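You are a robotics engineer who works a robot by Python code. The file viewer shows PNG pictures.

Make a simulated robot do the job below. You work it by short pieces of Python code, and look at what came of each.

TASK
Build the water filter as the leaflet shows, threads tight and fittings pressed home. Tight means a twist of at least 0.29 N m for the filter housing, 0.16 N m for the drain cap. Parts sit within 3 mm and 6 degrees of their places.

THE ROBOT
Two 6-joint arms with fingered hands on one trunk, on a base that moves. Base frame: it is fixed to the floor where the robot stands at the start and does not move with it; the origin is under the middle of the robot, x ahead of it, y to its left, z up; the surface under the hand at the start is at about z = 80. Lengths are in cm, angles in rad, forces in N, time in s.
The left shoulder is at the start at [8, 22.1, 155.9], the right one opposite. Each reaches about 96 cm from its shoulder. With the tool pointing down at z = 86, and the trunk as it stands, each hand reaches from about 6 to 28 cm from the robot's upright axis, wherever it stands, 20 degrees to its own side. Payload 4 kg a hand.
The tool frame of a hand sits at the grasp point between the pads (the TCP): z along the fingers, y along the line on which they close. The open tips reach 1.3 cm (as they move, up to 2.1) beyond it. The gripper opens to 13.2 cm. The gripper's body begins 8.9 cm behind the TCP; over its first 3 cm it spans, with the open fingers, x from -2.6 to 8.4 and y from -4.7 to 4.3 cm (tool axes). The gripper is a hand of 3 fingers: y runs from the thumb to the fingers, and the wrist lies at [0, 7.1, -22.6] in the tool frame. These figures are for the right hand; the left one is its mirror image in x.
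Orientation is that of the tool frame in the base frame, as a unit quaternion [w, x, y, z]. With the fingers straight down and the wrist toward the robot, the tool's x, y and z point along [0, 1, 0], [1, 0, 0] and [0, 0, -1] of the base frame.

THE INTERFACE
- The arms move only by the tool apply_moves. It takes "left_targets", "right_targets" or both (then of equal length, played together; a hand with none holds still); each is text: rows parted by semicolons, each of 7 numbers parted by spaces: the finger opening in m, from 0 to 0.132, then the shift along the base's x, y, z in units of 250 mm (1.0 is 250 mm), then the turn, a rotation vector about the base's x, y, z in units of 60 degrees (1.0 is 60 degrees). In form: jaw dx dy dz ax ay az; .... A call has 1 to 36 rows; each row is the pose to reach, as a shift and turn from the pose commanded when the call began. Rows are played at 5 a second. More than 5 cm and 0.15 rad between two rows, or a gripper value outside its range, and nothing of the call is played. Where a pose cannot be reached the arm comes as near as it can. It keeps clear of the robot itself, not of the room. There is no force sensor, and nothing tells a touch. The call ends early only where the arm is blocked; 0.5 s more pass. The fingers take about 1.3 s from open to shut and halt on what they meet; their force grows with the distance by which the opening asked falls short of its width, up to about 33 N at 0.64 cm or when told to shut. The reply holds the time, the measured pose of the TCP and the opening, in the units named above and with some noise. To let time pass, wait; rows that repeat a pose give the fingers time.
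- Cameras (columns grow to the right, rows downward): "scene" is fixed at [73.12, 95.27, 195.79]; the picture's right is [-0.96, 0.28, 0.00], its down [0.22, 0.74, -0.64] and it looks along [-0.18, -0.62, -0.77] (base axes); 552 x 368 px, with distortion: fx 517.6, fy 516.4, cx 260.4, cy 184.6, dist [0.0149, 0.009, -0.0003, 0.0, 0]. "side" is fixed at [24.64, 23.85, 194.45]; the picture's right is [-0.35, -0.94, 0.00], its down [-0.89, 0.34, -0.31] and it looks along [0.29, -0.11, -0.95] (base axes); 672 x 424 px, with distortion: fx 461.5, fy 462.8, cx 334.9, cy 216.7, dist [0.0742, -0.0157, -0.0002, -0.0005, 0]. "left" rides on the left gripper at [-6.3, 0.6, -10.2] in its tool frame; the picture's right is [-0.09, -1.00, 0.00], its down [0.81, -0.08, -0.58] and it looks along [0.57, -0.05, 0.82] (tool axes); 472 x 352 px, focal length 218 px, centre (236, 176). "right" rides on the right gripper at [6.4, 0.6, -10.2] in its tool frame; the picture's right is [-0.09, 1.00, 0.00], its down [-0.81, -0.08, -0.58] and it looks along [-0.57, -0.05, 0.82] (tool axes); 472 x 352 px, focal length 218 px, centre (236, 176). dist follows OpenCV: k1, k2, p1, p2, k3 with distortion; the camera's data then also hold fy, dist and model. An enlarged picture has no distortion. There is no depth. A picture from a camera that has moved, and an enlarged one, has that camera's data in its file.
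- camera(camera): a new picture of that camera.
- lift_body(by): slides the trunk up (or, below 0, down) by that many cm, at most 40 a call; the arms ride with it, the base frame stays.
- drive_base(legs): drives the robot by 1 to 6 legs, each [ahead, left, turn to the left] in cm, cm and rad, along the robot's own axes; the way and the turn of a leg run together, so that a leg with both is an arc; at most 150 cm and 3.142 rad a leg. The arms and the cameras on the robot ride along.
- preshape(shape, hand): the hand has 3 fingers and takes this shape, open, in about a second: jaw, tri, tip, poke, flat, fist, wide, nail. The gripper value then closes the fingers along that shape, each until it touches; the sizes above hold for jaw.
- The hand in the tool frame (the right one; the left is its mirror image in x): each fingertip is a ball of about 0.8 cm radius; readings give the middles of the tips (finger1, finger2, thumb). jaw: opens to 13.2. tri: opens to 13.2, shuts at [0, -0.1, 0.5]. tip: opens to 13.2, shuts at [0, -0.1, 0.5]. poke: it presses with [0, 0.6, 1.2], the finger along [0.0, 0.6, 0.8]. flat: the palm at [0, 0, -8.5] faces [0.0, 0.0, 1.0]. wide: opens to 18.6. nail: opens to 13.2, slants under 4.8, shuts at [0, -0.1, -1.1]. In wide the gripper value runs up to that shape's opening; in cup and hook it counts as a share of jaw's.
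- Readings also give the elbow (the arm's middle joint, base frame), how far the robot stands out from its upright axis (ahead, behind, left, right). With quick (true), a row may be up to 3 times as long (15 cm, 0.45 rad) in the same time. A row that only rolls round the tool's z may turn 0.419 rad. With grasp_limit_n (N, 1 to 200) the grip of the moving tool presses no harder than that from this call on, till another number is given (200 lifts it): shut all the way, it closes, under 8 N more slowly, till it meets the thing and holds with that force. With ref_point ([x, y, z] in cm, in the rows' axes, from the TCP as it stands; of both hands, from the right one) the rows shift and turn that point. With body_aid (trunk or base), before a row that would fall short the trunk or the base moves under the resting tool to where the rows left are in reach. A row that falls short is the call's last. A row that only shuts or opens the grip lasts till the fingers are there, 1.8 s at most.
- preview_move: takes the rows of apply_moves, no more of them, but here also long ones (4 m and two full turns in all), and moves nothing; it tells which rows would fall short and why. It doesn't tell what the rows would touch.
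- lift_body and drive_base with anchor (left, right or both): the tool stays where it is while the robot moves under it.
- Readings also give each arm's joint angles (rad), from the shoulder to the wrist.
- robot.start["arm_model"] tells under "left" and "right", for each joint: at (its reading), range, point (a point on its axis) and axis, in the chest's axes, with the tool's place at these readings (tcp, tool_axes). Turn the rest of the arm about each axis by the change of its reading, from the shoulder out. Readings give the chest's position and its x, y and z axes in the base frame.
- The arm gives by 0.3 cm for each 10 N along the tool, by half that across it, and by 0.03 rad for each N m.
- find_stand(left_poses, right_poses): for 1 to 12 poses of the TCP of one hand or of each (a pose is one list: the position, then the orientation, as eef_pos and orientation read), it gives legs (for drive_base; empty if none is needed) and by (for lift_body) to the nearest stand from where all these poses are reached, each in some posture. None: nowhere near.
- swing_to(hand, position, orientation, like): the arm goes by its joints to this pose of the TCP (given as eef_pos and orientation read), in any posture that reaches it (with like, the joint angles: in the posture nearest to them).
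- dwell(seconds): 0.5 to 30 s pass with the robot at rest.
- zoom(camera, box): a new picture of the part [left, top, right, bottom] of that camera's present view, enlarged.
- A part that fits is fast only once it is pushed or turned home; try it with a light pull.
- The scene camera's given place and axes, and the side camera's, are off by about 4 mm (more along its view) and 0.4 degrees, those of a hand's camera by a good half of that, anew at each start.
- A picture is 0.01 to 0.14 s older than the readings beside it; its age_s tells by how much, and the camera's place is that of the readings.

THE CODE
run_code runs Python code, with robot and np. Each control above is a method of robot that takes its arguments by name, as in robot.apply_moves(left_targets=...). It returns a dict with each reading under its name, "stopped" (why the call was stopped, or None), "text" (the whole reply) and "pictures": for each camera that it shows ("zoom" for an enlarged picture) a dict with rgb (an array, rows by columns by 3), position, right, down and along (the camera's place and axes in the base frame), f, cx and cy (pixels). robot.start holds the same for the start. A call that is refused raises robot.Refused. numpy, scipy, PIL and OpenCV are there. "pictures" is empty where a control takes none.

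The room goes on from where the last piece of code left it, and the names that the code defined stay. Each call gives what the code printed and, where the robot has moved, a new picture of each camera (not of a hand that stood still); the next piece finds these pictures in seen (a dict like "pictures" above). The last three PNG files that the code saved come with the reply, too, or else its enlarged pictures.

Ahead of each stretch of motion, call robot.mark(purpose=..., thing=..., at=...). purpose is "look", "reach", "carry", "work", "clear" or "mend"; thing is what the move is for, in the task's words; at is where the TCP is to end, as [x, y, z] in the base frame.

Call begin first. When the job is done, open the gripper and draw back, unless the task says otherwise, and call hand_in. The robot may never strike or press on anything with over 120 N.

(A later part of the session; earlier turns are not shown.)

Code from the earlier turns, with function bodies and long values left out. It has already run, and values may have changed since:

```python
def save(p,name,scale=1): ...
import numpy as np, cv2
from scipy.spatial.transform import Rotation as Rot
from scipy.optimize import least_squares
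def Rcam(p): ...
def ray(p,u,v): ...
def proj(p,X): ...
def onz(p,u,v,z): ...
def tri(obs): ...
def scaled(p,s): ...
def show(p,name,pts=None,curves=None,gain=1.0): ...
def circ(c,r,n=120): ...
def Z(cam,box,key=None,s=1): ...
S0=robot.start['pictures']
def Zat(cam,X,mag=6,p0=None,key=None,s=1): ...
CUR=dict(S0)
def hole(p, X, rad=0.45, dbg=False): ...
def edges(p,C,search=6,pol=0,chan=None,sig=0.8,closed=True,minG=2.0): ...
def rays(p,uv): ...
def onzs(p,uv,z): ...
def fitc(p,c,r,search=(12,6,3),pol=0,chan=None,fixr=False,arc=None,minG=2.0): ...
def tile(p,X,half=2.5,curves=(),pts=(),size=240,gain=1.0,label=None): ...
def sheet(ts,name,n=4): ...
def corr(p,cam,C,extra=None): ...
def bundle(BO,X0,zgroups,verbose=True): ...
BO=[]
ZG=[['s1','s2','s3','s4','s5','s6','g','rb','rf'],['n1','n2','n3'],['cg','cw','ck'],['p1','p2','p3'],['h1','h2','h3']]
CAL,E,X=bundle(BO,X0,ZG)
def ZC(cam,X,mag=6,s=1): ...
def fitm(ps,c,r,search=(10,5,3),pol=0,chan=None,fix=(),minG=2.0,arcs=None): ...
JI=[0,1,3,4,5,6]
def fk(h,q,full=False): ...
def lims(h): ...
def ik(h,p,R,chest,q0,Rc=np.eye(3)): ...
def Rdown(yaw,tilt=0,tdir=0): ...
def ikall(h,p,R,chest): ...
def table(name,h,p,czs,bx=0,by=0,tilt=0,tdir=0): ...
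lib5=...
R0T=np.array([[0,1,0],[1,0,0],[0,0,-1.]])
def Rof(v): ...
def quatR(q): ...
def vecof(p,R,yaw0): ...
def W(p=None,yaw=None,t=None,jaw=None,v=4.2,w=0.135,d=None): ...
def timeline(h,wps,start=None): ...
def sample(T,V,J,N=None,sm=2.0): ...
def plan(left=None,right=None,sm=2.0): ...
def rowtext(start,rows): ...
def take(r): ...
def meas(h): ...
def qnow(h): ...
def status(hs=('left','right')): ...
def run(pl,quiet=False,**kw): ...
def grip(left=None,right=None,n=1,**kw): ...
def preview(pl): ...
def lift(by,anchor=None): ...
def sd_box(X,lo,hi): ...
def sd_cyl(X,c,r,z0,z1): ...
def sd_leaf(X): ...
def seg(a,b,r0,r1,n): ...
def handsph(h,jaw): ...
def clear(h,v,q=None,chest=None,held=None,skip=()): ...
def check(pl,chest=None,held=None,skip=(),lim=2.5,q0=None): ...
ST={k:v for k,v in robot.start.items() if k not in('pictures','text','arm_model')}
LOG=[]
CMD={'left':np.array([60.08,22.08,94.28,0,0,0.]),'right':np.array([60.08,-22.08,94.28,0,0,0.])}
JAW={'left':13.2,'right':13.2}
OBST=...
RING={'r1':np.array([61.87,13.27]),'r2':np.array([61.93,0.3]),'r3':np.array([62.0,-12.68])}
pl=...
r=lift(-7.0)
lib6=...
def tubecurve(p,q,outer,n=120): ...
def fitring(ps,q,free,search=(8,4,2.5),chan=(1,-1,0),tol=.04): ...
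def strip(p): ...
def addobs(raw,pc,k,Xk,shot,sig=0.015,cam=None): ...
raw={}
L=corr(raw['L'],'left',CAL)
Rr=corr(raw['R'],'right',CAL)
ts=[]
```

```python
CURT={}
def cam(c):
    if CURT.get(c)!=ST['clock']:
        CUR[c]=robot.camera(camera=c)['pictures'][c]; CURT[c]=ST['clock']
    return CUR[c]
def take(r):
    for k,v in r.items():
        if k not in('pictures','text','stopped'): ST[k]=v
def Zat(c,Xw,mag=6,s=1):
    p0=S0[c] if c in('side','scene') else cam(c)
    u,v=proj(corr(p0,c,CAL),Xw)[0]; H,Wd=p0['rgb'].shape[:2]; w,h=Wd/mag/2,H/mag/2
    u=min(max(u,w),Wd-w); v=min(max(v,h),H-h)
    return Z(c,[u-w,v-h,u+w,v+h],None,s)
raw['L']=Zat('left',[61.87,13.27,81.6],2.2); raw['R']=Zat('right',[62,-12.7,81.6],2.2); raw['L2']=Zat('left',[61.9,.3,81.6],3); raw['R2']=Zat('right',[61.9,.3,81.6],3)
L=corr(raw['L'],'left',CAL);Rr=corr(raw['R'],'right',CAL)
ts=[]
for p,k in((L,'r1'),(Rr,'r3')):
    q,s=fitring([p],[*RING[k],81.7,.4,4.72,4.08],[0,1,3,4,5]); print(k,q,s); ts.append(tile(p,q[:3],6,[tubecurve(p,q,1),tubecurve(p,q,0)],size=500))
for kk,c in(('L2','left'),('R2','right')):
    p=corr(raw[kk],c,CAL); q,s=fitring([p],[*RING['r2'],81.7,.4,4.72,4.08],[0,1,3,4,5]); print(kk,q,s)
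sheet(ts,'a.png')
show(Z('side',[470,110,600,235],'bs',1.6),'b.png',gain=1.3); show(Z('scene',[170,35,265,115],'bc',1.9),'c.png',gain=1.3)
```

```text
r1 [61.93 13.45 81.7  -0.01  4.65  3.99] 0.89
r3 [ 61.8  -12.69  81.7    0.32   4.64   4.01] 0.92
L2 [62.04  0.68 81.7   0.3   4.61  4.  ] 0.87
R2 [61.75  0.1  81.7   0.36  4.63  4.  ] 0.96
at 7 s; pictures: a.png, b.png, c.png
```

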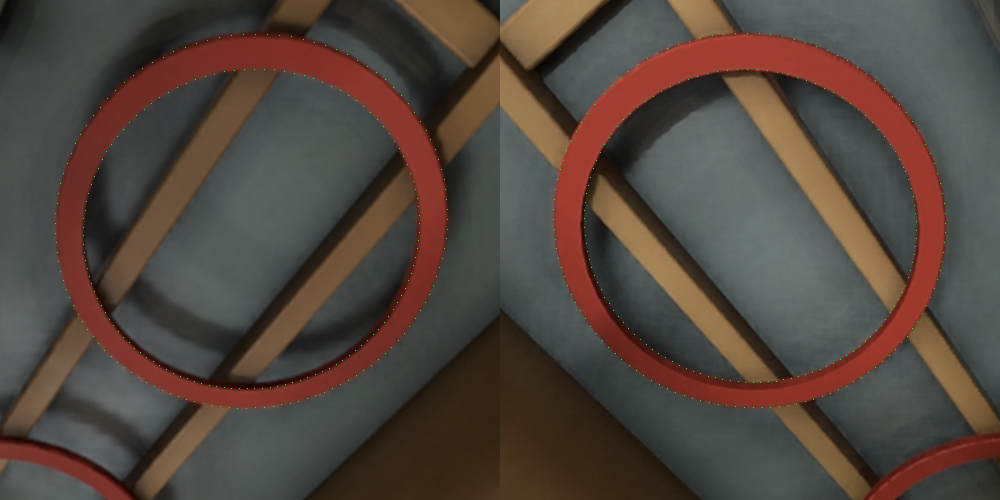

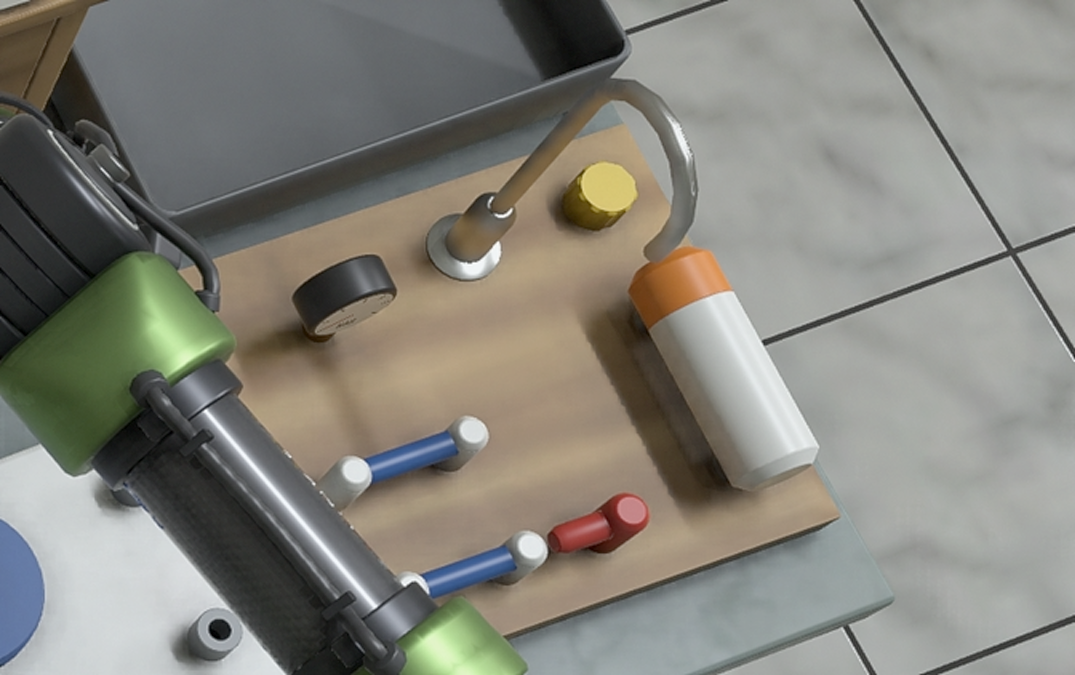

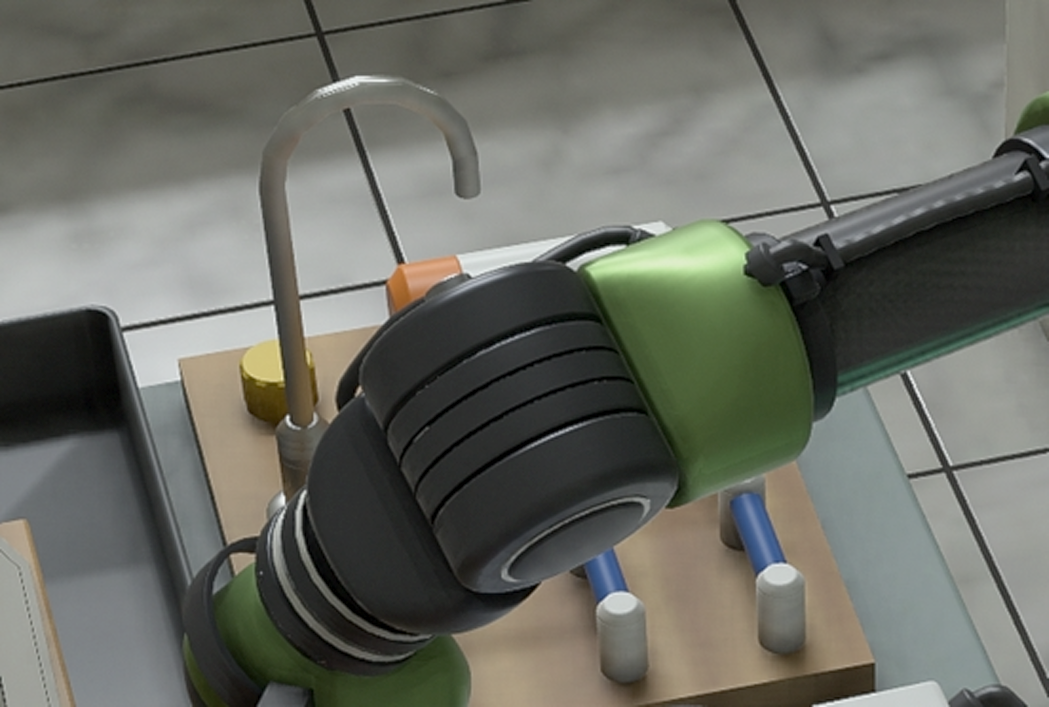

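```python
src=open('lib3.py').read().replace("c=(X[o['k']]-t)@R","c=(X[o['k']]+o.get('off',0)-t)@R"); open('lib3.py','w').write(src); exec(src)
def addcirc(raw,pc,k,c,r,shot,sig=0.02):
    for off in([r,0,0],[-r,0,0],[0,r,0],[0,-r,0]):
        BO.append(dict(cam=shot.rstrip('0123456789'),k=k,p=strip(raw),uv=proj(pc,np.array(c[:3])+off)[0],off=np.array(off,float),shot=shot,sig=sig))
    X.setdefault(k,np.array(c[:3],float))
ts=[]
for k in('r1','r2','r3'):
  for c in('side','scene'):
    rw=Zat(c,[*RING[k],81.5]); p=corr(rw,c,CAL)
    try: q,s=fitring([p],[*RING[k],81.55,.35,4.7,4.08],[0,1,4,5],search=(4,3,2))
    except Exception as e: print(k,c,'none'); continue
    print(k,c,q,s); ts.append(tile(p,q[:3],6,[tubecurve(p,q,1),tubecurve(p,q,0)],size=330)); raw[k+c]=(rw,p,q,s)
sheet(ts,'a.png',3)
```

```text
r1 side [61.89 13.27 81.55  0.35  4.7   4.1 ] 0.35
r1 scene [61.85 13.26 81.55  0.35  4.69  4.08] 0.72
r2 side [61.94  0.25 81.55  0.35  4.67  4.05] 0.42
r2 scene [61.95  0.29 81.55  0.35  4.69  4.08] 0.41
r3 side [ 62.04 -12.68  81.55   0.35   4.66   4.07] 0.45
r3 scene [ 62.02 -12.69  81.55   0.35   4.68   4.07] 0.62
at 7 s; pictures: a.png
```

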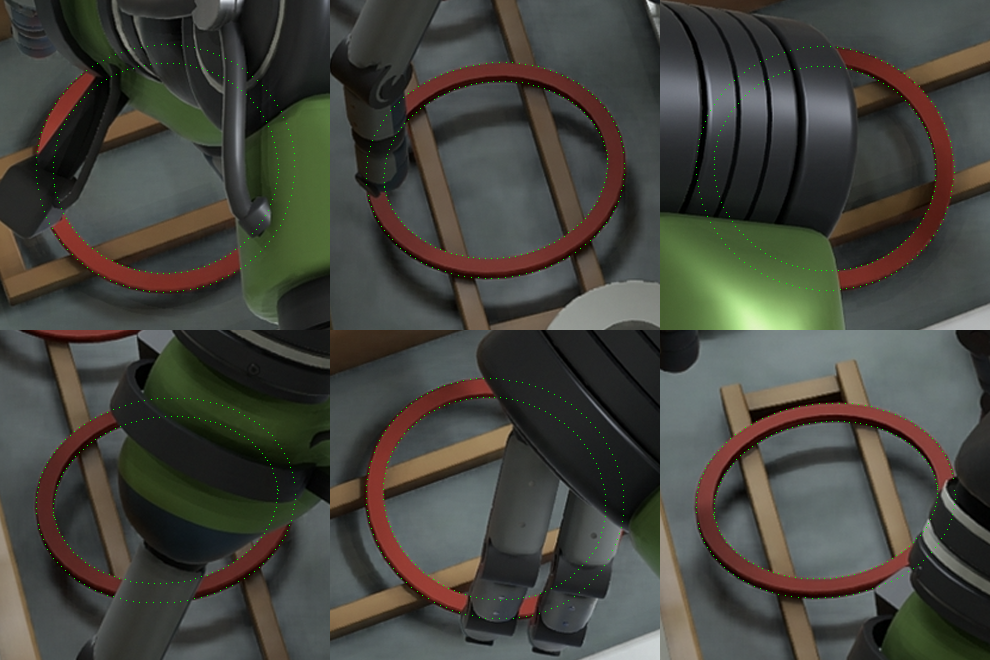

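```python
RO,RI,RH=4.69,4.06,0.35
for kk,c,k in(('L','left','r1'),('L2','left','r2'),('R','right','r3'),('R2','right','r2')):
    p=corr(raw[kk],c,CAL); q,s=fitring([p],[*RING[k],81.55,RH,RO,RI],[0,1,2]); print(kk,q,s); addcirc(raw[kk],p,k,q,RO,c+'1',0.03)
for k,c in(('r1','scene'),('r1','side'),('r3','scene'),('r3','side'),('r2','scene'),('r2','side')):
    rw,p,q,s=raw[k+c]; q,s=fitring([p],[*q[:2],81.55,RH,RO,RI],[0,1],search=(3,2)); addobs(rw,p,k,q[:3],c+'0',0.025)
ZG.append(['r1','r2','r3'])
CAL,E,X=bundle(BO,X,ZG)
for k in('r1','r2','r3','n1','n2','n3'): print(k,X[k])
print({k:(v[:3],np.degrees(v[3:])) for k,v in E.items()})
def tipsW(h,v=None):
    v=meas(h) if v is None else v
    return np.array(ST[h+'_fingertips'])@Rof(v).T+v[:3]
def ball(p,c,r,n=40):
    d=c-p['position']; d/=np.linalg.norm(d); a=np.cross(d,[.3,.2,1]); a/=np.linalg.norm(a); b=np.cross(d,a); t=np.linspace(0,2*np.pi,n)[:,None]
    return c+r*(a*np.cos(t)+b*np.sin(t))
ts=[]
for h in('left','right'):
    T=tipsW(h)
    for c,i in((h,0),(h,2),('scene',2),('side',0)):
        p=ZC(c,T[i],6 if c!=h else 3); ts.append(tile(p,T[i],3,[ball(p,t,.8) for t in T],size=280,gain=1.7,label=h+' '+c))
sheet(ts,'a.png')
```

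```text
L [61.99 13.38 81.53  0.35  4.69  4.06] 0.84
L2 [62.11  0.4  81.46  0.35  4.69  4.06] 0.75
R [ 61.85 -12.63  81.54   0.35   4.69   4.06] 0.93
R2 [61.82  0.35 81.47  0.35  4.69  4.06] 0.95
rms 0.005265524414691247 worst [('side', 'r2', 'side0', 0.025), ('side', 'r1', 'side0', 0.021), ('left', 'r2', 'left1', 0.019), ('left', 'r1', 'left1', 0.019)]
side [0.05 0.05 0.21] [-0.01  0.04 -0.15]
scene [-0.3  -0.04 -0.15] [-0.12 -0.1   0.03]
left [-0.08 -0.    0.07] [-0.01 -0.13 -0.03]
right [-0.15  0.02 -0.06] [-0.03 -0.03  0.04]
sd of first point cg [0.05 0.06 0.13]
r1 [61.87 13.28 81.54]
r2 [61.96  0.3  81.53]
r3 [ 61.99 -12.66  81.54]
n1 [48.78 14.3  86.93]
n2 [49.02  2.34 86.93]
n3 [49.24 -9.63 86.93]
{'left0': (array([ 0.04, -0.01,  0.03]), array([0.02, 0.01, 0.  ])), 'left1': (array([-0.05,  0.01, -0.02]), array([-0.03, -0.09, -0.02])), 'right0': (array([ 0.02, -0.03, -0.01]), array([0.03, 0.  , 0.04])), 'right1': (array([-0.04,  0.03,  0.  ]), array([-0.05, -0.02, -0.01]))}
at 7 s; pictures: a.png
```

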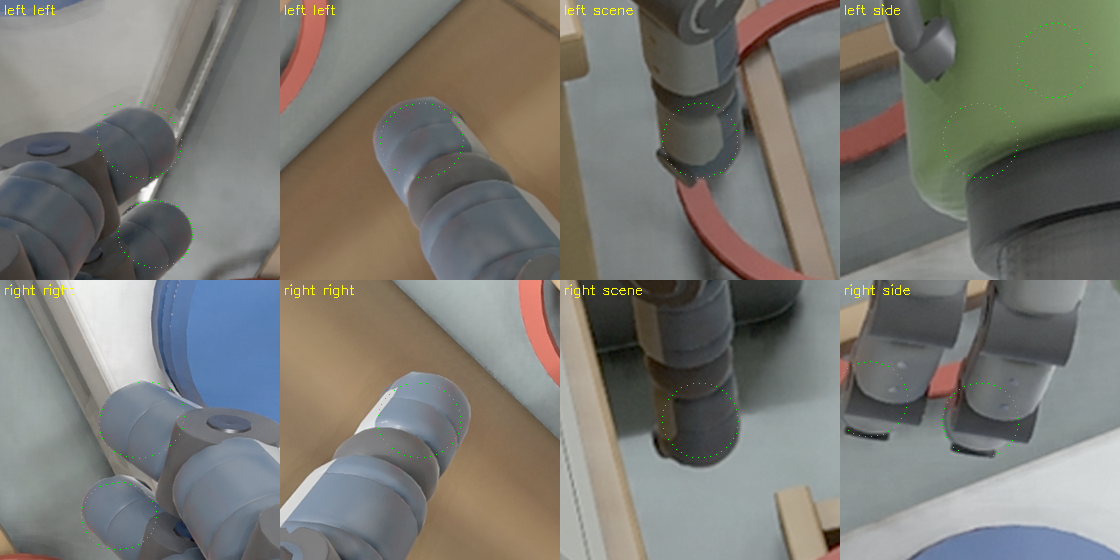

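```python
CMD['left'][:3]+=[-0.2,-0.03,0.06]; CMD['right'][:3]+=[-0.23,0.02,0.2]
pl=plan(left=[W([*X['r1'][:2],84.2],v=1.6),W([*X['r1'][:2],81.82],v=1.0)],right=[W([*X['r3'][:2],84.2],v=1.6),W([*X['r3'][:2],81.82],v=1.0)])
check(pl,lim=1.5)
robot.mark(purpose='reach',thing='outer two O-rings',at=[61.9,13.3,81.8])
run(pl)
r=grip(left=8.4,right=8.4,grasp_limit_n=7); print(ST['left_fingertips'],ST['right_fingertips'])
```

```text
left rows 7 ikerr 0.00 margin 0.78 (row 0 joint 5) maxdq 0.07 qend [-0.25  0.36  1.   -0.6  -0.92 -2.1 ] {'table': (0.5, 6, 0), 'box': (1.2, 6, 20), 'plate': (0.3, 2, 10), 'rail1': (1.4, 5, 0)}
right rows 7 ikerr 0.00 margin 0.79 (row 0 joint 5) maxdq 0.07 qend [-0.26  0.37  0.99 -0.61 -0.92 -2.09] {'table': (0.5, 6, 0), 'box': (1.0, 3, 20), 'plate': (0.5, 2, 0), 'rail1': (1.3, 6, 10), 'n3': (1.4, 1, 0)}
arm-arm 7.8
left cmd [  61.87   13.28   81.82 -150.      0.      0.  ] err [ 0.05  0.15  0.26 -0.   -0.1   0.06] grip 10.73 q [-0.25  0.34  1.04 -0.59 -0.93 -2.11]
right cmd [ 61.99 -12.66  81.82 150.     0.     0.  ] err [-0.12 -0.01 -0.09 -0.16  0.    0.  ] grip 10.68 q [-0.27  0.35  1.03 -0.61 -0.94 -2.09]
t 9.2 chest [0.45, 0.06, 148.9]
left cmd [  61.87   13.28   81.82 -150.      0.      0.  ] err [ 0.05  0.16  0.24  0.16 -0.1   0.06] grip 8.67 q [-0.25  0.34  1.04 -0.6  -0.93 -2.11]
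right cmd [ 61.99 -12.66  81.82 150.     0.     0.  ] err [-0.13 -0.02 -0.11 -0.16 -0.16  0.04] grip 8.75 q [-0.27  0.35  1.02 -0.61 -0.94 -2.09]
t 10.6 chest [0.45, 0.06, 148.9]
[[-1.17, 5.16, 0.45], [1.25, 5.23, 0.52], [-0.01, -5.33, 0.31]] [[1.18, 5.23, 0.51], [-1.17, 5.25, 0.45], [-0.03, -5.26, 0.34]]
at 11 s; pictures: scene, right, left, side
```

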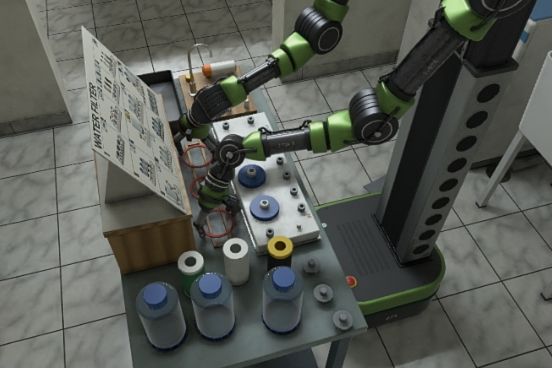

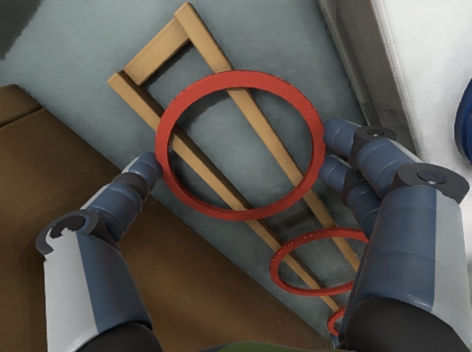

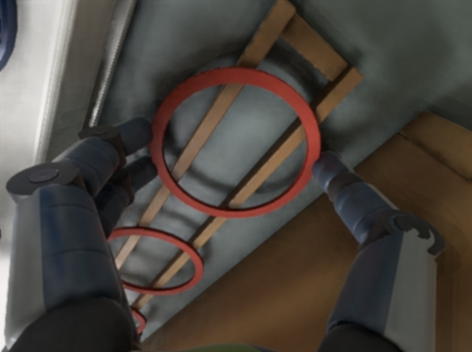

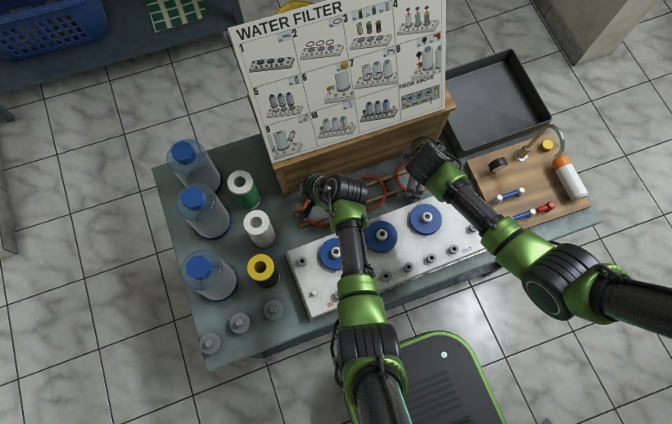

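```python
def fitring6(p,c,nrm=(0,0),search=(10,5,3),ro=None,ri=None,h=None):
    """ring pose (top centre, tilt) from one view"""
    q=np.r_[c,nrm].astype(float); ro=ro or RO; ri=ri or RI; h=h or RH
    def loc(q):
        Rr=Rot.from_rotvec([q[3],q[4],0]).as_matrix(); pp=dict(p); pp['position']=Rr.T@(p['position']-q[:3])
        for k in('right','down','along'): pp[k]=Rr.T@p[k]
        return pp
    q0=[0,0,0,h,ro,ri]
    for s in search:
        pp=loc(q); E=[]
        for outer in(True,False):
            C=tubecurve(pp,q0,outer); uv,ok=edges(pp,C,s,-1 if outer else 1,(1,-1,0),minG=4); E.append((outer,uv[ok],C[ok,2]))
        def f(v):
            pp=loc(v); return np.concatenate([np.linalg.norm(onzs(pp,uv,z)[:,:2],axis=1)-(ro if outer else ri) for outer,uv,z in E])
        o=least_squares(f,q,loss='cauchy',f_scale=.03); q=o.x
    pp=loc(q); return q,round(float(np.sum(np.abs(o.fun)<.04)/240),2),tile(pp,[0,0,0],6.5,[tubecurve(pp,q0,1),tubecurve(pp,q0,0)],size=520,gain=1.4)
def intool(h,Xw,v=None):
    v=meas(h) if v is None else v
    return (np.array(Xw)-v[:3])@Rof(v)
def camtool(h):
    """TCP pose implied by the hand camera's given (uncorrected) place"""
    p=cam(h); m=1 if h=='right' else -1; return p['position']-Rof(meas(h))@np.array([6.35*m,.6,-10.2])
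ts=[]
for h,k in(('left','r1'),('right','r3')):
    p=ZC(h,X[k],1.7); q,s,t=fitring6(p,X[k]); ts.append(t); print(h,q[:3],np.degrees(q[3:]),s,'in tool',intool(h,q[:3]),'tcp',meas(h)[:3],camtool(h))
sheet(ts,'a.png')
ts=[]
for h in('left','right'):
    T=tipsW(h)
    for c,i in((h,0),(h,2),('scene',2),('scene',0)):
        p=ZC(c,T[i],6 if c!=h else 4); ts.append(tile(p,T[i],2.2,[],size=280,gain=1.7,label=h+' '+c))
sheet(ts,'b.png')
```

```text
left [61.8  13.18 81.57] [ 0.2  -0.26] 0.88 in tool [0.17 0.23 0.5 ] tcp [61.92 13.44 82.06] [61.96 13.27 81.99]
right [ 61.74 -12.46  81.6 ] [-0.41  0.09] 0.92 in tool [-0.12  0.22  0.11] tcp [ 61.86 -12.68  81.71] [ 61.81 -12.56  81.81]
at 11 s; pictures: a.png, b.png
```

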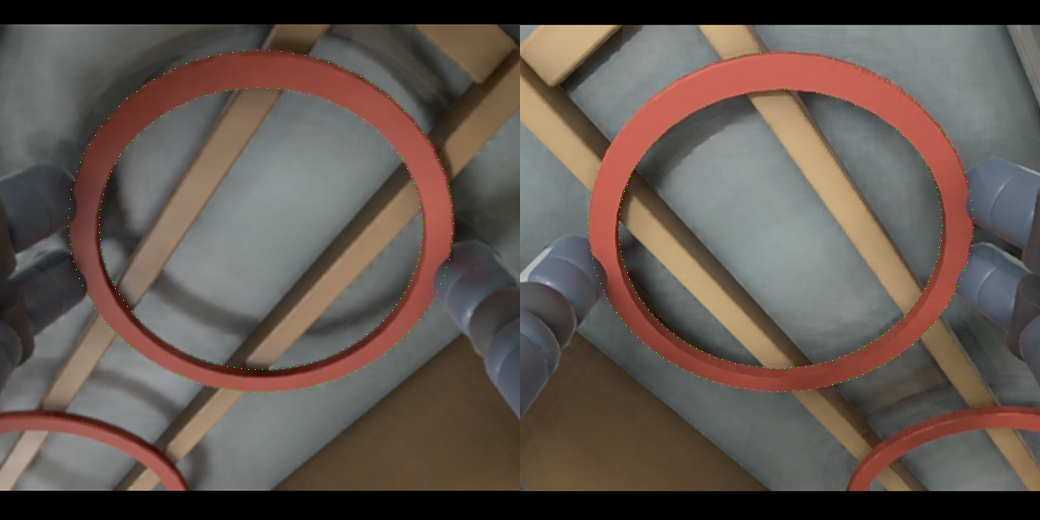

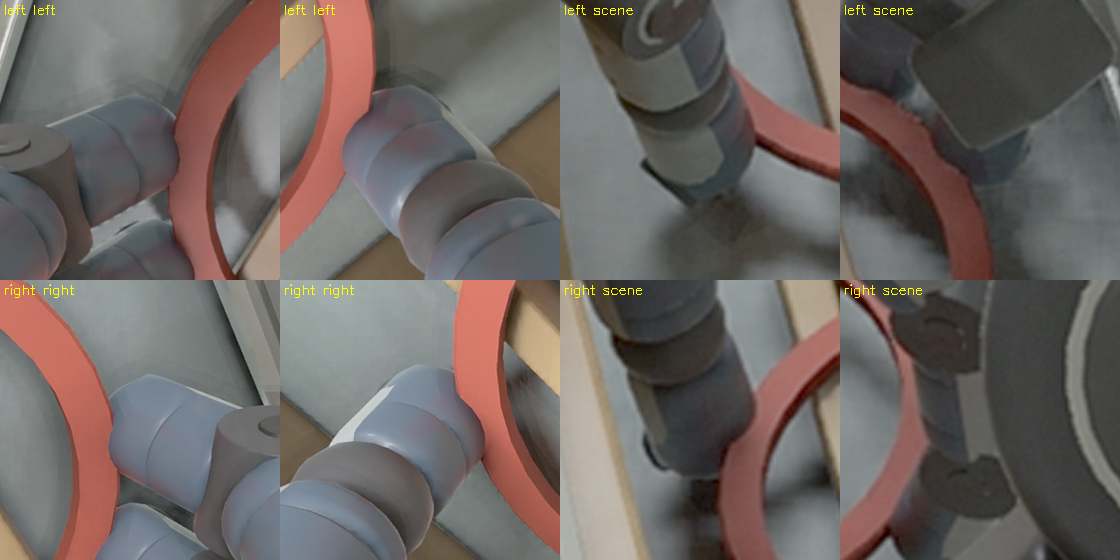

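```python
def tgt(h,Xw,off,yaw,t=(0,0)):
    return np.array(Xw,float)-Rof([0,0,0,yaw,*t])@np.array(off,float)
offL=[0.05,0.15,0.4]; offR=[-0.05,0.15,0.2]
a=tgt('left',[*X['n1'][:2],86.45],offL,-150); b=tgt('right',[*X['n3'][:2],86.45],offR,150)
pl=plan(left=[W(d=[0,0,2.5],v=1.3),W(d=[-1,0,4.8],v=3),W([*a[:2]+[.5,0],89.2],v=3.2),W(a,v=1.5)],right=[W(d=[0,0,2.5],v=1.3),W(d=[-1,0,4.8],v=3),W([*b[:2]+[.5,0],89.2],v=3.2),W(b,v=1.5)])
held=np.c_[circ([0,0,.5],4.4,24),np.full(24,.3)]
check(pl,held=held,lim=1.0)
robot.mark(purpose='carry',thing='outer two O-rings',at=[48.8,14.3,85.4])
run(pl)
```

```text
left rows 11 ikerr 0.00 margin 0.74 (row 5 joint 5) maxdq 0.12 qend [-0.31 -0.04  1.67 -0.54 -1.17 -2.21] {'table': (0.8, 0, 0), 'rail1': (0.0, 0, 41), 'rail2': (0.0, 0, 37), 'n1': (0.6, 10, 0), 'n1k': (0.9, 6, 10)}
right rows 11 ikerr 0.00 margin 0.74 (row 7 joint 4) maxdq 0.12 qend [-0.42  0.01  1.6  -0.59 -1.22 -2.1 ] {'table': (0.8, 0, 0), 'rail1': (0.0, 0, 37), 'rail2': (0.0, 0, 49), 'n3': (0.5, 10, 10), 'n3k': (0.9, 6, 0)}
arm-arm 6.1
left cmd [  48.88   14.41   86.85 -150.      0.      0.  ] err [ 0.04 -0.12 -0.03 -0.   -0.1   0.06] grip 8.64 q [-0.32 -0.05  1.68 -0.55 -1.18 -2.2 ]
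right cmd [ 49.35  -9.75  86.65 150.     0.     0.  ] err [-0.33  0.13 -0.07 -0.16 -0.16  0.04] grip 8.7 q [-0.43  0.    1.61 -0.59 -1.23 -2.1 ]
t 13.4 chest [0.25, -0.11, 148.92]
at 13 s; pictures: scene, right, left, side
```

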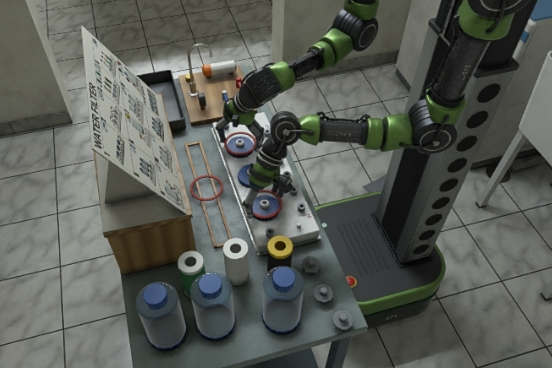

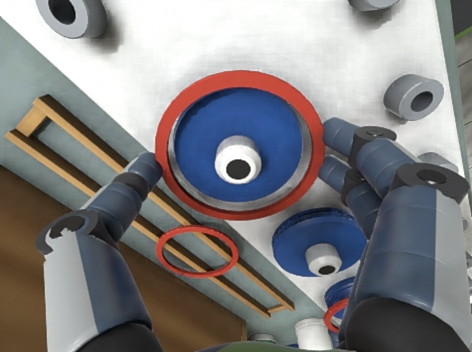

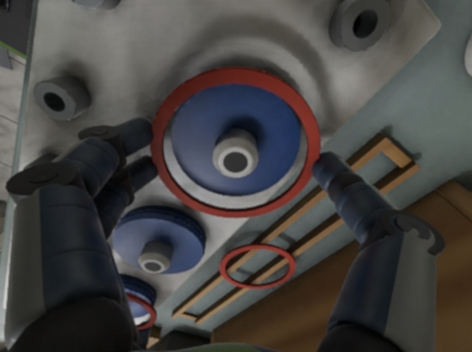

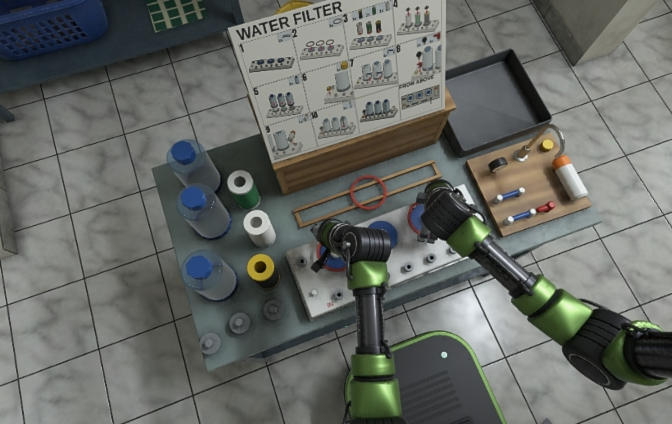

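```python
lib7=r'''
RAD={**{k:.52 for k in('s1','s2','s3','s4','s5','s6','g','rb','rf')},**{k:.685 for k in('n1','n2','n3')},**{k:1.39 for k in('cg','cw','ck','t1','t2','t3')}}
SHOT=[10]; EX={}
def locate(h,ks,add=True,minq=.75,dbg=None):
    """fix the hand camera's true place on known holes"""
    p0=corr(cam(h),h,CAL); obs=[]; ts=[]; SHOT[0]+=1; shot=h+str(SHOT[0])
    for k in ks:
        u,v=proj(p0,X[k])[0]; dep=(X[k]-p0['position'])@Rcam(p0)[:,2]
        if dep<3 or not(8<u<464 and 8<v<344): continue
        mag=float(np.clip(dep/4.5,2,6)); rw=Zat(h,X[k],mag); p=corr(rw,h,CAL); s0=min(.3,RAD[k]*.55)*p['f']/dep
        try:
            c,r,q,uv=fitc(p,X[k],RAD[k],search=(s0,s0*.6,3),pol=1,fixr=True,minG=1.)
            c,r,q,uv=fitc(p,c,RAD[k],search=(3,2.5),pol=1,minG=1.)
        except Exception as e: continue
        ok=q>=minq and abs(r/RAD[k]-1)<.06
        ts.append(tile(p,c,RAD[k]*2.6,[circ(c,r,40)],size=170,label='%s %.2f %s'%(k,q,'' if ok else 'NO')))
        if ok: obs.append((k,rw,proj(p,c)[0],dep))
    if dbg and ts: sheet(ts,dbg,6)
    if not obs: EX[h]=(ST['clock'],np.zeros(6)); print(h,'no fix'); return np.zeros(6)
    def f(e): return np.r_[np.concatenate([(proj(corr(rw,h,CAL,e),X[k])[0]-uv)*dep/rw['f']/.015 for k,rw,uv,dep in obs]),e/[.1,.1,.1,.002,.002,.002]]
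    o=least_squares(f,np.zeros(6),loss='soft_l1',f_scale=2); e=o.x; EX[h]=(ST['clock'],e)
    print(h,'fix on',[o_[0] for o_ in obs],'shift',Rcam(p0)@e[:3],'turn',np.degrees(e[3:]),'res %.3f'%(np.abs(o.fun[:-6]).max()*.015))
    if add:
        for k,rw,uv,dep in obs: BO.append(dict(cam=h,k=k,p=strip(rw),uv=uv,shot=shot,sig=.015))
    return e
def ZC(c,Xw,mag=6,s=1):
    e=EX[c][1] if c in EX and EX[c][0]==ST['clock'] else None
    return corr(Zat(c,Xw,mag,s=s),c,CAL,e)
def truetcp(h):
    p=cam(h); e=EX[h][1] if h in EX and EX[h][0]==ST['clock'] else np.zeros(6); m=1 if h=='right' else -1
    return p['position']+Rcam(p)@e[:3]-Rof(CMD[h])@np.array([6.35*m,.6,-10.2])
PLATE=['s1','s2','s3','s4','s5','s6','g','rb','rf','n1','n2','n3']
'''
open('lib7.py','w').write(lib7); exec(lib7)
ts=[];D={}
for h,k,f in(('left','n1','b.png'),('right','n3','c.png')):
    locate(h,PLATE,dbg=f); c0=[*X[k][:2],86.45]
    p=ZC(h,c0,1.7); q,s,t=fitring6(p,c0); ts.append(t); D[h]=q[:3]-X[k]; print(h,q[:3],np.degrees(q[3:]),s,'off seat',D[h],'tcp-cmd',truetcp(h)-CMD[h][:3])
    p=ZC('scene',c0); q,s=fitring([p],[*q[:3],RH,RO,RI],[0,1],search=(4,3,2)); print('scene',q[:3]-X[k],s)
sheet(ts,'a.png')
```

```text
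numpy/_core/fromnumeric.py:3860: RuntimeWarning: Mean of empty slice.
  return _methods._mean(a, axis=axis, dtype=dtype,
numpy/_core/_methods.py:144: RuntimeWarning: invalid value encountered in scalar divide
  ret = ret.dtype.type(ret / rcount)
left fix on ['s2', 'g', 'n1', 'n2'] shift [ 0.22  0.03 -0.07] turn [0.05 0.04 0.07] res 0.006
left [48.78 14.23 86.55] [ 0.65 -0.23] 0.72 off seat [ 0.   -0.06 -0.38] tcp-cmd [ 0.06 -0.09  0.11]
scene [ 0.03 -0.07 -0.38] 0.62
right fix on ['s5', 'n2', 'n3'] shift [ 0.09 -0.14  0.02] turn [-0.04 -0.02  0.03] res 0.006
right [49.1  -9.66 86.4 ] [-0.66 -0.04] 0.89 off seat [-0.14 -0.03 -0.53] tcp-cmd [-0.22  0.04 -0.05]
scene [-0.1   0.05 -0.53] 0.72
at 13 s; pictures: b.png, c.png, a.png
```

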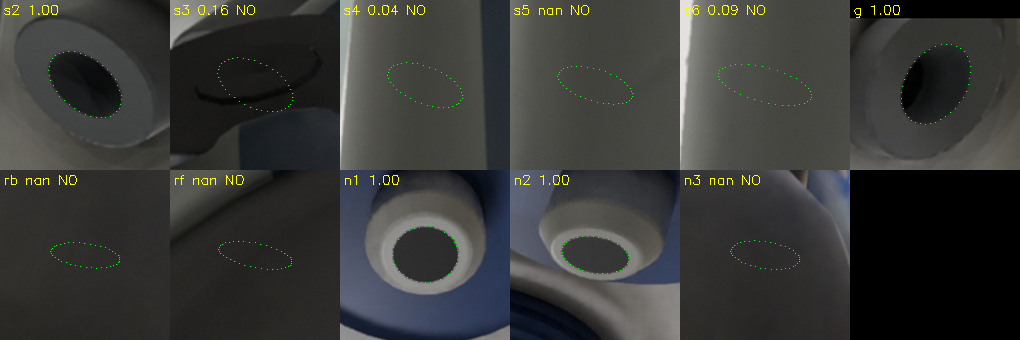

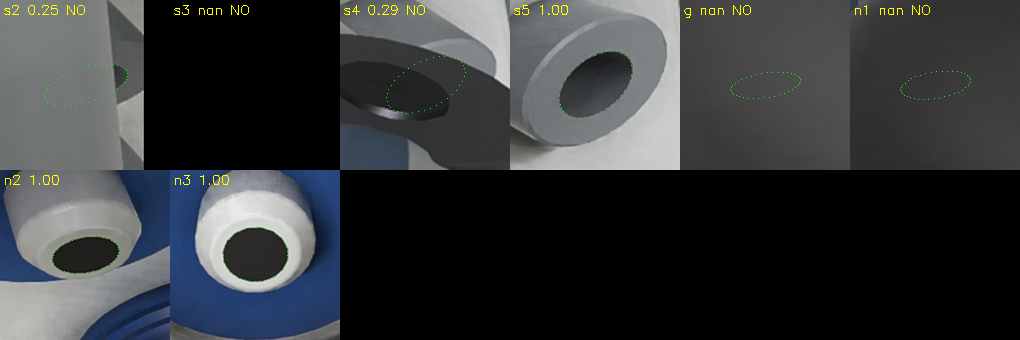

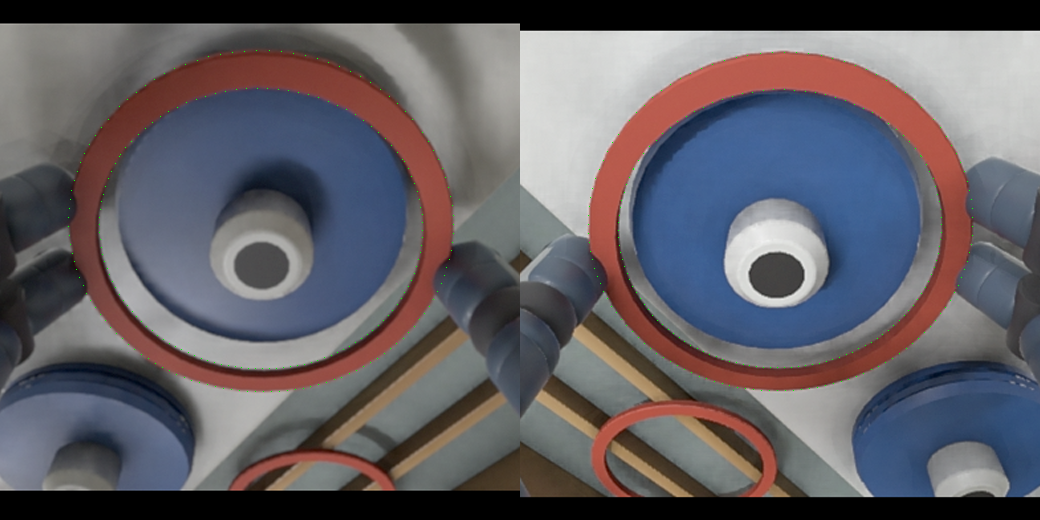

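```python
BRD={}
for k,Xw in dict(gauge=[55.5,-31.5,86],tap=[57.5,-39,86],taptop=[54,-39,100],cap=[58,-47,84],j1=[47,-33,85],j2=[41.5,-33,85],valve=[41.5,-40,85],post=[47,-48,86]).items():
    for c in('side','scene'): BRD[k,c]=Zat(c,Xw,6)
pl=plan(left=[W(d=[-.01,.065,-.4],v=.5),W(d=[0,0,-1.1],v=.5)],right=[W(d=[.12,0,-.3],v=.5),W(d=[0,0,-.85],v=.5)],sm=1.5)
robot.mark(purpose='carry',thing='outer two O-rings',at=[48.8,14.3,85.4])
run(pl)
robot.mark(purpose='clear',thing='outer two O-rings',at=[48.8,14.3,85.4])
grip(left=10.8,right=10.8)
ts=[]
for h,k in(('left','n1'),('right','n3')):
    locate(h,PLATE); c0=[*X[k][:2],84.35]
    p=ZC(h,c0,1.7); ts.append(tile(p,c0,6.5,[circ(c0,RO)],size=500,gain=1.3))
sheet(ts,'a.png')
```

```text
left cmd [  48.87   14.48   85.35 -150.      0.      0.  ] err [-0.11  0.02  0.15  0.16 -0.1   0.06] grip 8.64 q [-0.31 -0.05  1.64 -0.55 -1.14 -2.19]
right cmd [ 49.47  -9.75  85.5  150.     0.     0.  ] err [-0.15 -0.    0.13 -0.16 -0.16  0.04] grip 8.69 q [-0.43  0.01  1.57 -0.6  -1.2  -2.08]
t 14.8 chest [0.28, -0.11, 148.92]
left cmd [  48.87   14.48   85.35 -150.      0.      0.  ] err [-0.14  0.03 -0.02  0.16 -0.1   0.06] grip 10.71 q [-0.31 -0.05  1.64 -0.55 -1.14 -2.18]
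right cmd [ 49.47  -9.75  85.5  150.     0.     0.  ] err [-0.13  0.03  0.15 -0.16 -0.16  0.04] grip 10.65 q [-0.43  0.01  1.57 -0.6  -1.2  -2.08]
t 15.9 chest [0.28, -0.1, 148.92]
left fix on ['s2', 'g', 'n1', 'n2'] shift [0.13 0.08 0.14] turn [-0.03 -0.02  0.09] res 0.007
right fix on ['s5', 'n2', 'n3'] shift [ 0.02 -0.23  0.04] turn [-0.05  0.   -0.01] res 0.006
at 16 s; pictures: scene, right, left, side, a.png
```

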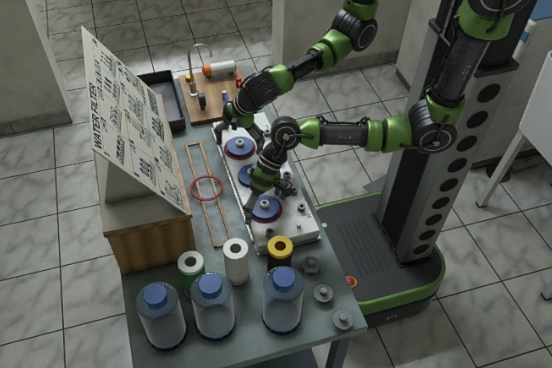

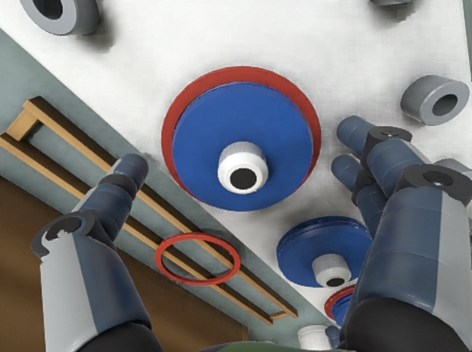

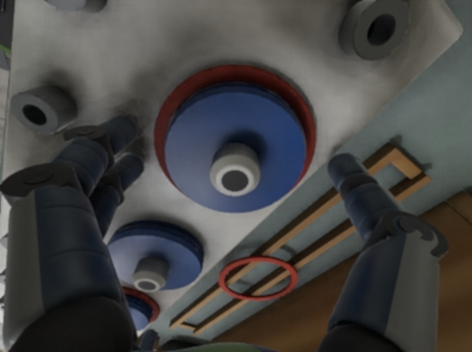

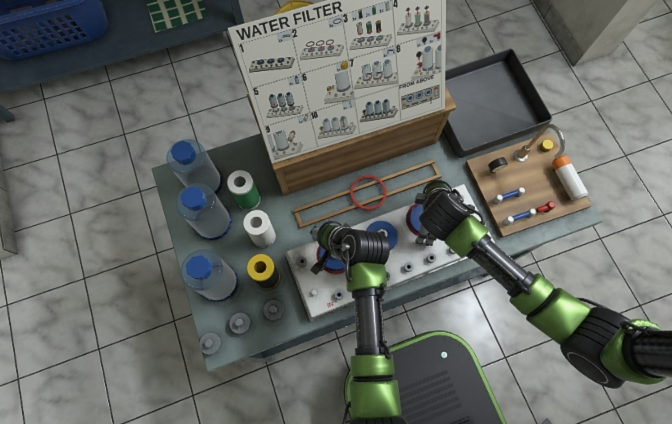

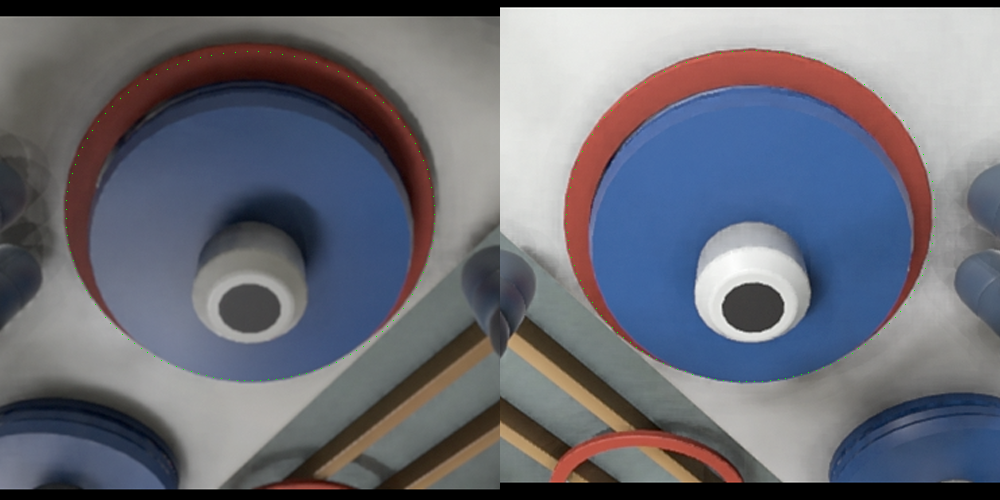

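```python
ts=[]
for k in('n1','n3'):
    c0=[*X[k][:2],84.35]; p=ZC('scene',c0); ts.append(tile(p,c0,6,[circ(c0,RO)],size=520,gain=1.5))
sheet(ts,'a.png')
c0=[*X['n1'][:2],84.35]; q,s,t=fitring6(ZC('left',c0,1.7),c0); print(q[:3]-c0,np.degrees(q[3:]),s)
ts=[]
for k,Xw in dict(gauge=[55.5,-31.5,86],tap=[57.5,-39,86],taptop=[54,-39,100],cap=[58,-47,84],j1=[47,-33,85],j2=[41.5,-33,85],valve=[41.5,-40,85],post=[47,-48,86]).items():
    for c in('side','scene'): ts.append(tile(corr(BRD[k,c],c,CAL),Xw,7,size=300,gain=1.4,label=k,pts=[Xw]))
sheet(ts,'b.png',4)
```

```text
[-0.08  0.07 -0.02] [0.43 0.19] 0.5
at 16 s; pictures: a.png, b.png
```

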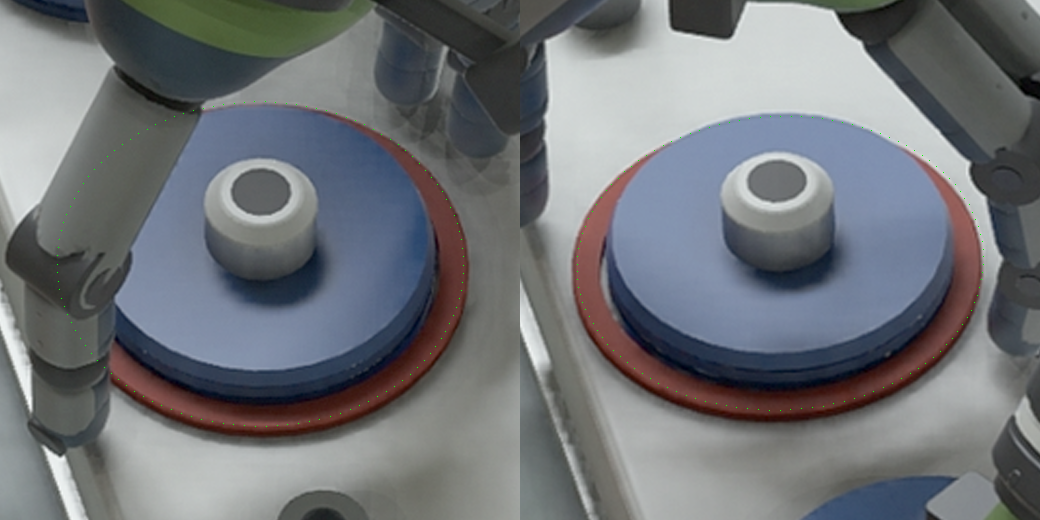

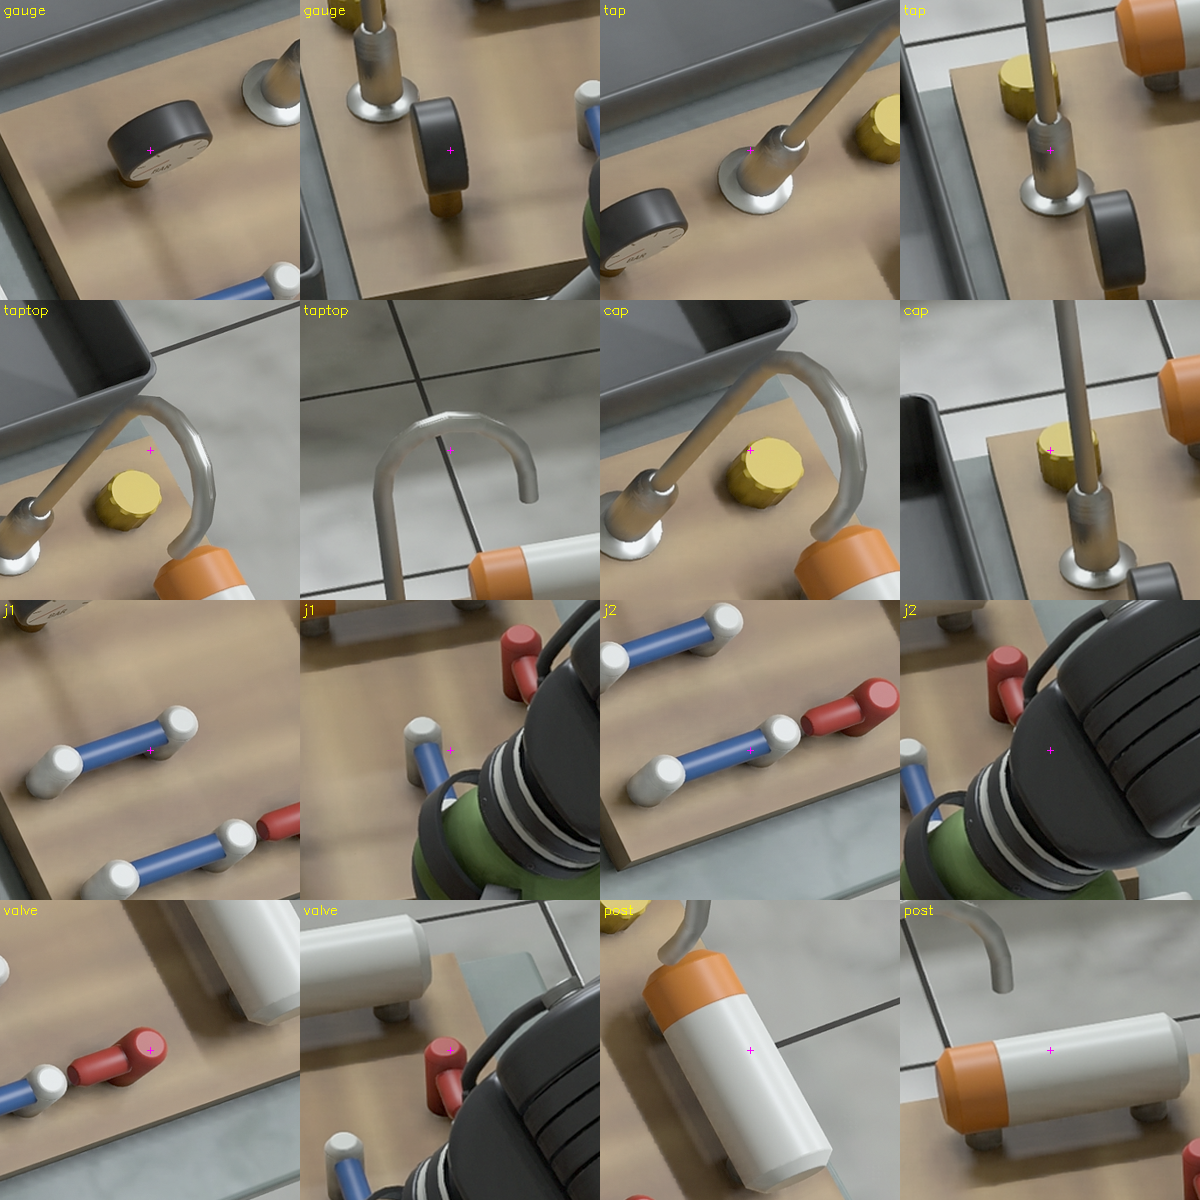

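```python
def yawrange(h,p,chest,m0=.05):
    ys=np.arange(-200,201,5); best=[]
    q=None; ok=[]
    az=np.degrees(np.arctan2(p[1]-chest[1]-(22.08 if h=='left' else -22.08),p[0]-chest[0]-7.4))
    for sgn in(-1,1):
        y0=az+sgn*120; so=[q for q,m in ikall(h,p,Rdown(y0),chest) if q[4]<0]
        if not so: continue
        for d in(-1,1):
            q=so[0]
            for y in np.arange(y0,y0+d*125,d*4):
                q,e,m=ik(h,p,Rdown(y),chest,q)
                if e>.01: break
                if m.min()>m0 and q[2]>.25: ok.append(y)
    ok=np.unique(np.round(ok)); runs=np.split(ok,np.where(np.diff(ok)>6)[0]+1)
    return [(int(r[0]),int(r[-1])) for r in runs if len(r)]
for z in(101.5,118.5):
  for d in(42,46,50,53,55,57,59,62,66):
    print(z,d,yawrange('left',[7.9+d,22.08,z],[.5,0,158.7]),'|',yawrange('left',[7.9+d,22.08,z],[.5,0,155]) if z<110 else '')
```

```text
101.5 42 [(-168, -76), (76, 168)] | [(-168, -84), (84, 168)]
101.5 46 [(-168, -72), (72, 168)] | [(-168, -80), (80, 168)]
101.5 50 [(-168, -68), (68, 168)] | [(-168, -76), (76, 168)]
101.5 53 [(-168, -60), (60, 168)] | [(-168, -72), (72, 168)]
101.5 55 [(-168, -52), (52, 168)] | [(-168, -68), (68, 168)]
101.5 57 [(-172, -32), (32, 172)] | [(-168, -60), (60, 168)]
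101.5 59 [(-172, -56), (56, 172)] | [(-168, -32), (32, 168)]
101.5 62 [(-172, -84), (84, 172)] | [(-168, -68), (68, 168)]
101.5 66 [(-172, -116), (116, 172)] | [(-172, -104), (104, 172)]
118.5 42 [(-168, -112), (112, 168)] | 
118.5 46 [(-168, -108), (108, 168)] | 
118.5 50 [(-168, -104), (104, 168)] | 
118.5 53 [(-168, -100), (100, 168)] | 
118.5 55 [(-168, -96), (96, 168)] | 
118.5 57 [(-168, -92), (92, 168)] | 
118.5 59 [(-168, -88), (88, 168)] | 
118.5 62 [(-168, -84), (84, 168)] | 
118.5 66 [(-168, -60), (60, 168)] |
at 16 s; pictures: none, as the robot has not moved
```

```python
OBST['gauge']=('cyl',[55.7,-31.3],2.6,82,89); OBST['tap']=('cyl',[57.5,-39],1.8,82,88); OBST['hook']=('box',[49.8,-40,97],[58.2,-38.4,102.2]); OBST['pipe']=('cyl',[57.5,-39],.6,82,100)
OBST['post']=('box',[41,-49.5,82],[53.2,-45,88]); OBST['j1']=('box',[46.6,-36,82],[48.8,-28,85.5]); OBST['j2']=('box',[40.6,-36,82],[42.8,-28,85.5]); OBST['valve']=('box',[40.6,-41,82],[42.8,-36,85.5])
CMD['right'][:3]+=[-0.12,0.02,0]
pl=plan(left=[W(d=[0,0,4.2],v=2.2),W([56,7,90],v=3.2),W([*X['r2'][:2]+[-.2,0],88],v=3),W([*X['r2'][:2],84.2],v=2),W([*X['r2'][:2],81.78],v=1.0)],
        right=[W(d=[0,0,5],v=2.5),W([44,-24,99],135),W([38,-43,103],110,jaw=5)])
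check(pl,lim=1.5); preview(pl)
```

```text
left rows 15 ikerr 0.00 margin 0.63 (row 14 joint 2) maxdq 0.15 qend [-0.48  0.56  0.66 -0.73 -0.95 -1.78] {'table': (0.5, 14, 0), 'box': (1.1, 14, 20), 'plate': (0.4, 0, 0), 'rail1': (1.3, 13, 0), 'n1': (1.3, 0, 1)}
right rows 15 ikerr 0.00 margin 0.35 (row 12 joint 2) maxdq 0.11 qend [ 0.47 -0.11  2.21 -0.45 -1.56 -2.52] {'plate': (0.5, 0, 0), 'n3': (1.4, 0, 11)}
arm-arm 5.7
every row is in reach
left fingertips at the last pose, as now bent (base frame): [[55.9, -1.8, 81.3], [57.1, -3.8, 81.3], [67.3, 3.5, 81.4]]
right fingertips at the last pose, as now bent (base frame): [[34.9, -37.7, 102.5], [37.1, -36.8, 102.5], [40.2, -48.9, 102.6]]
at 16 s; pictures: scene, side
```

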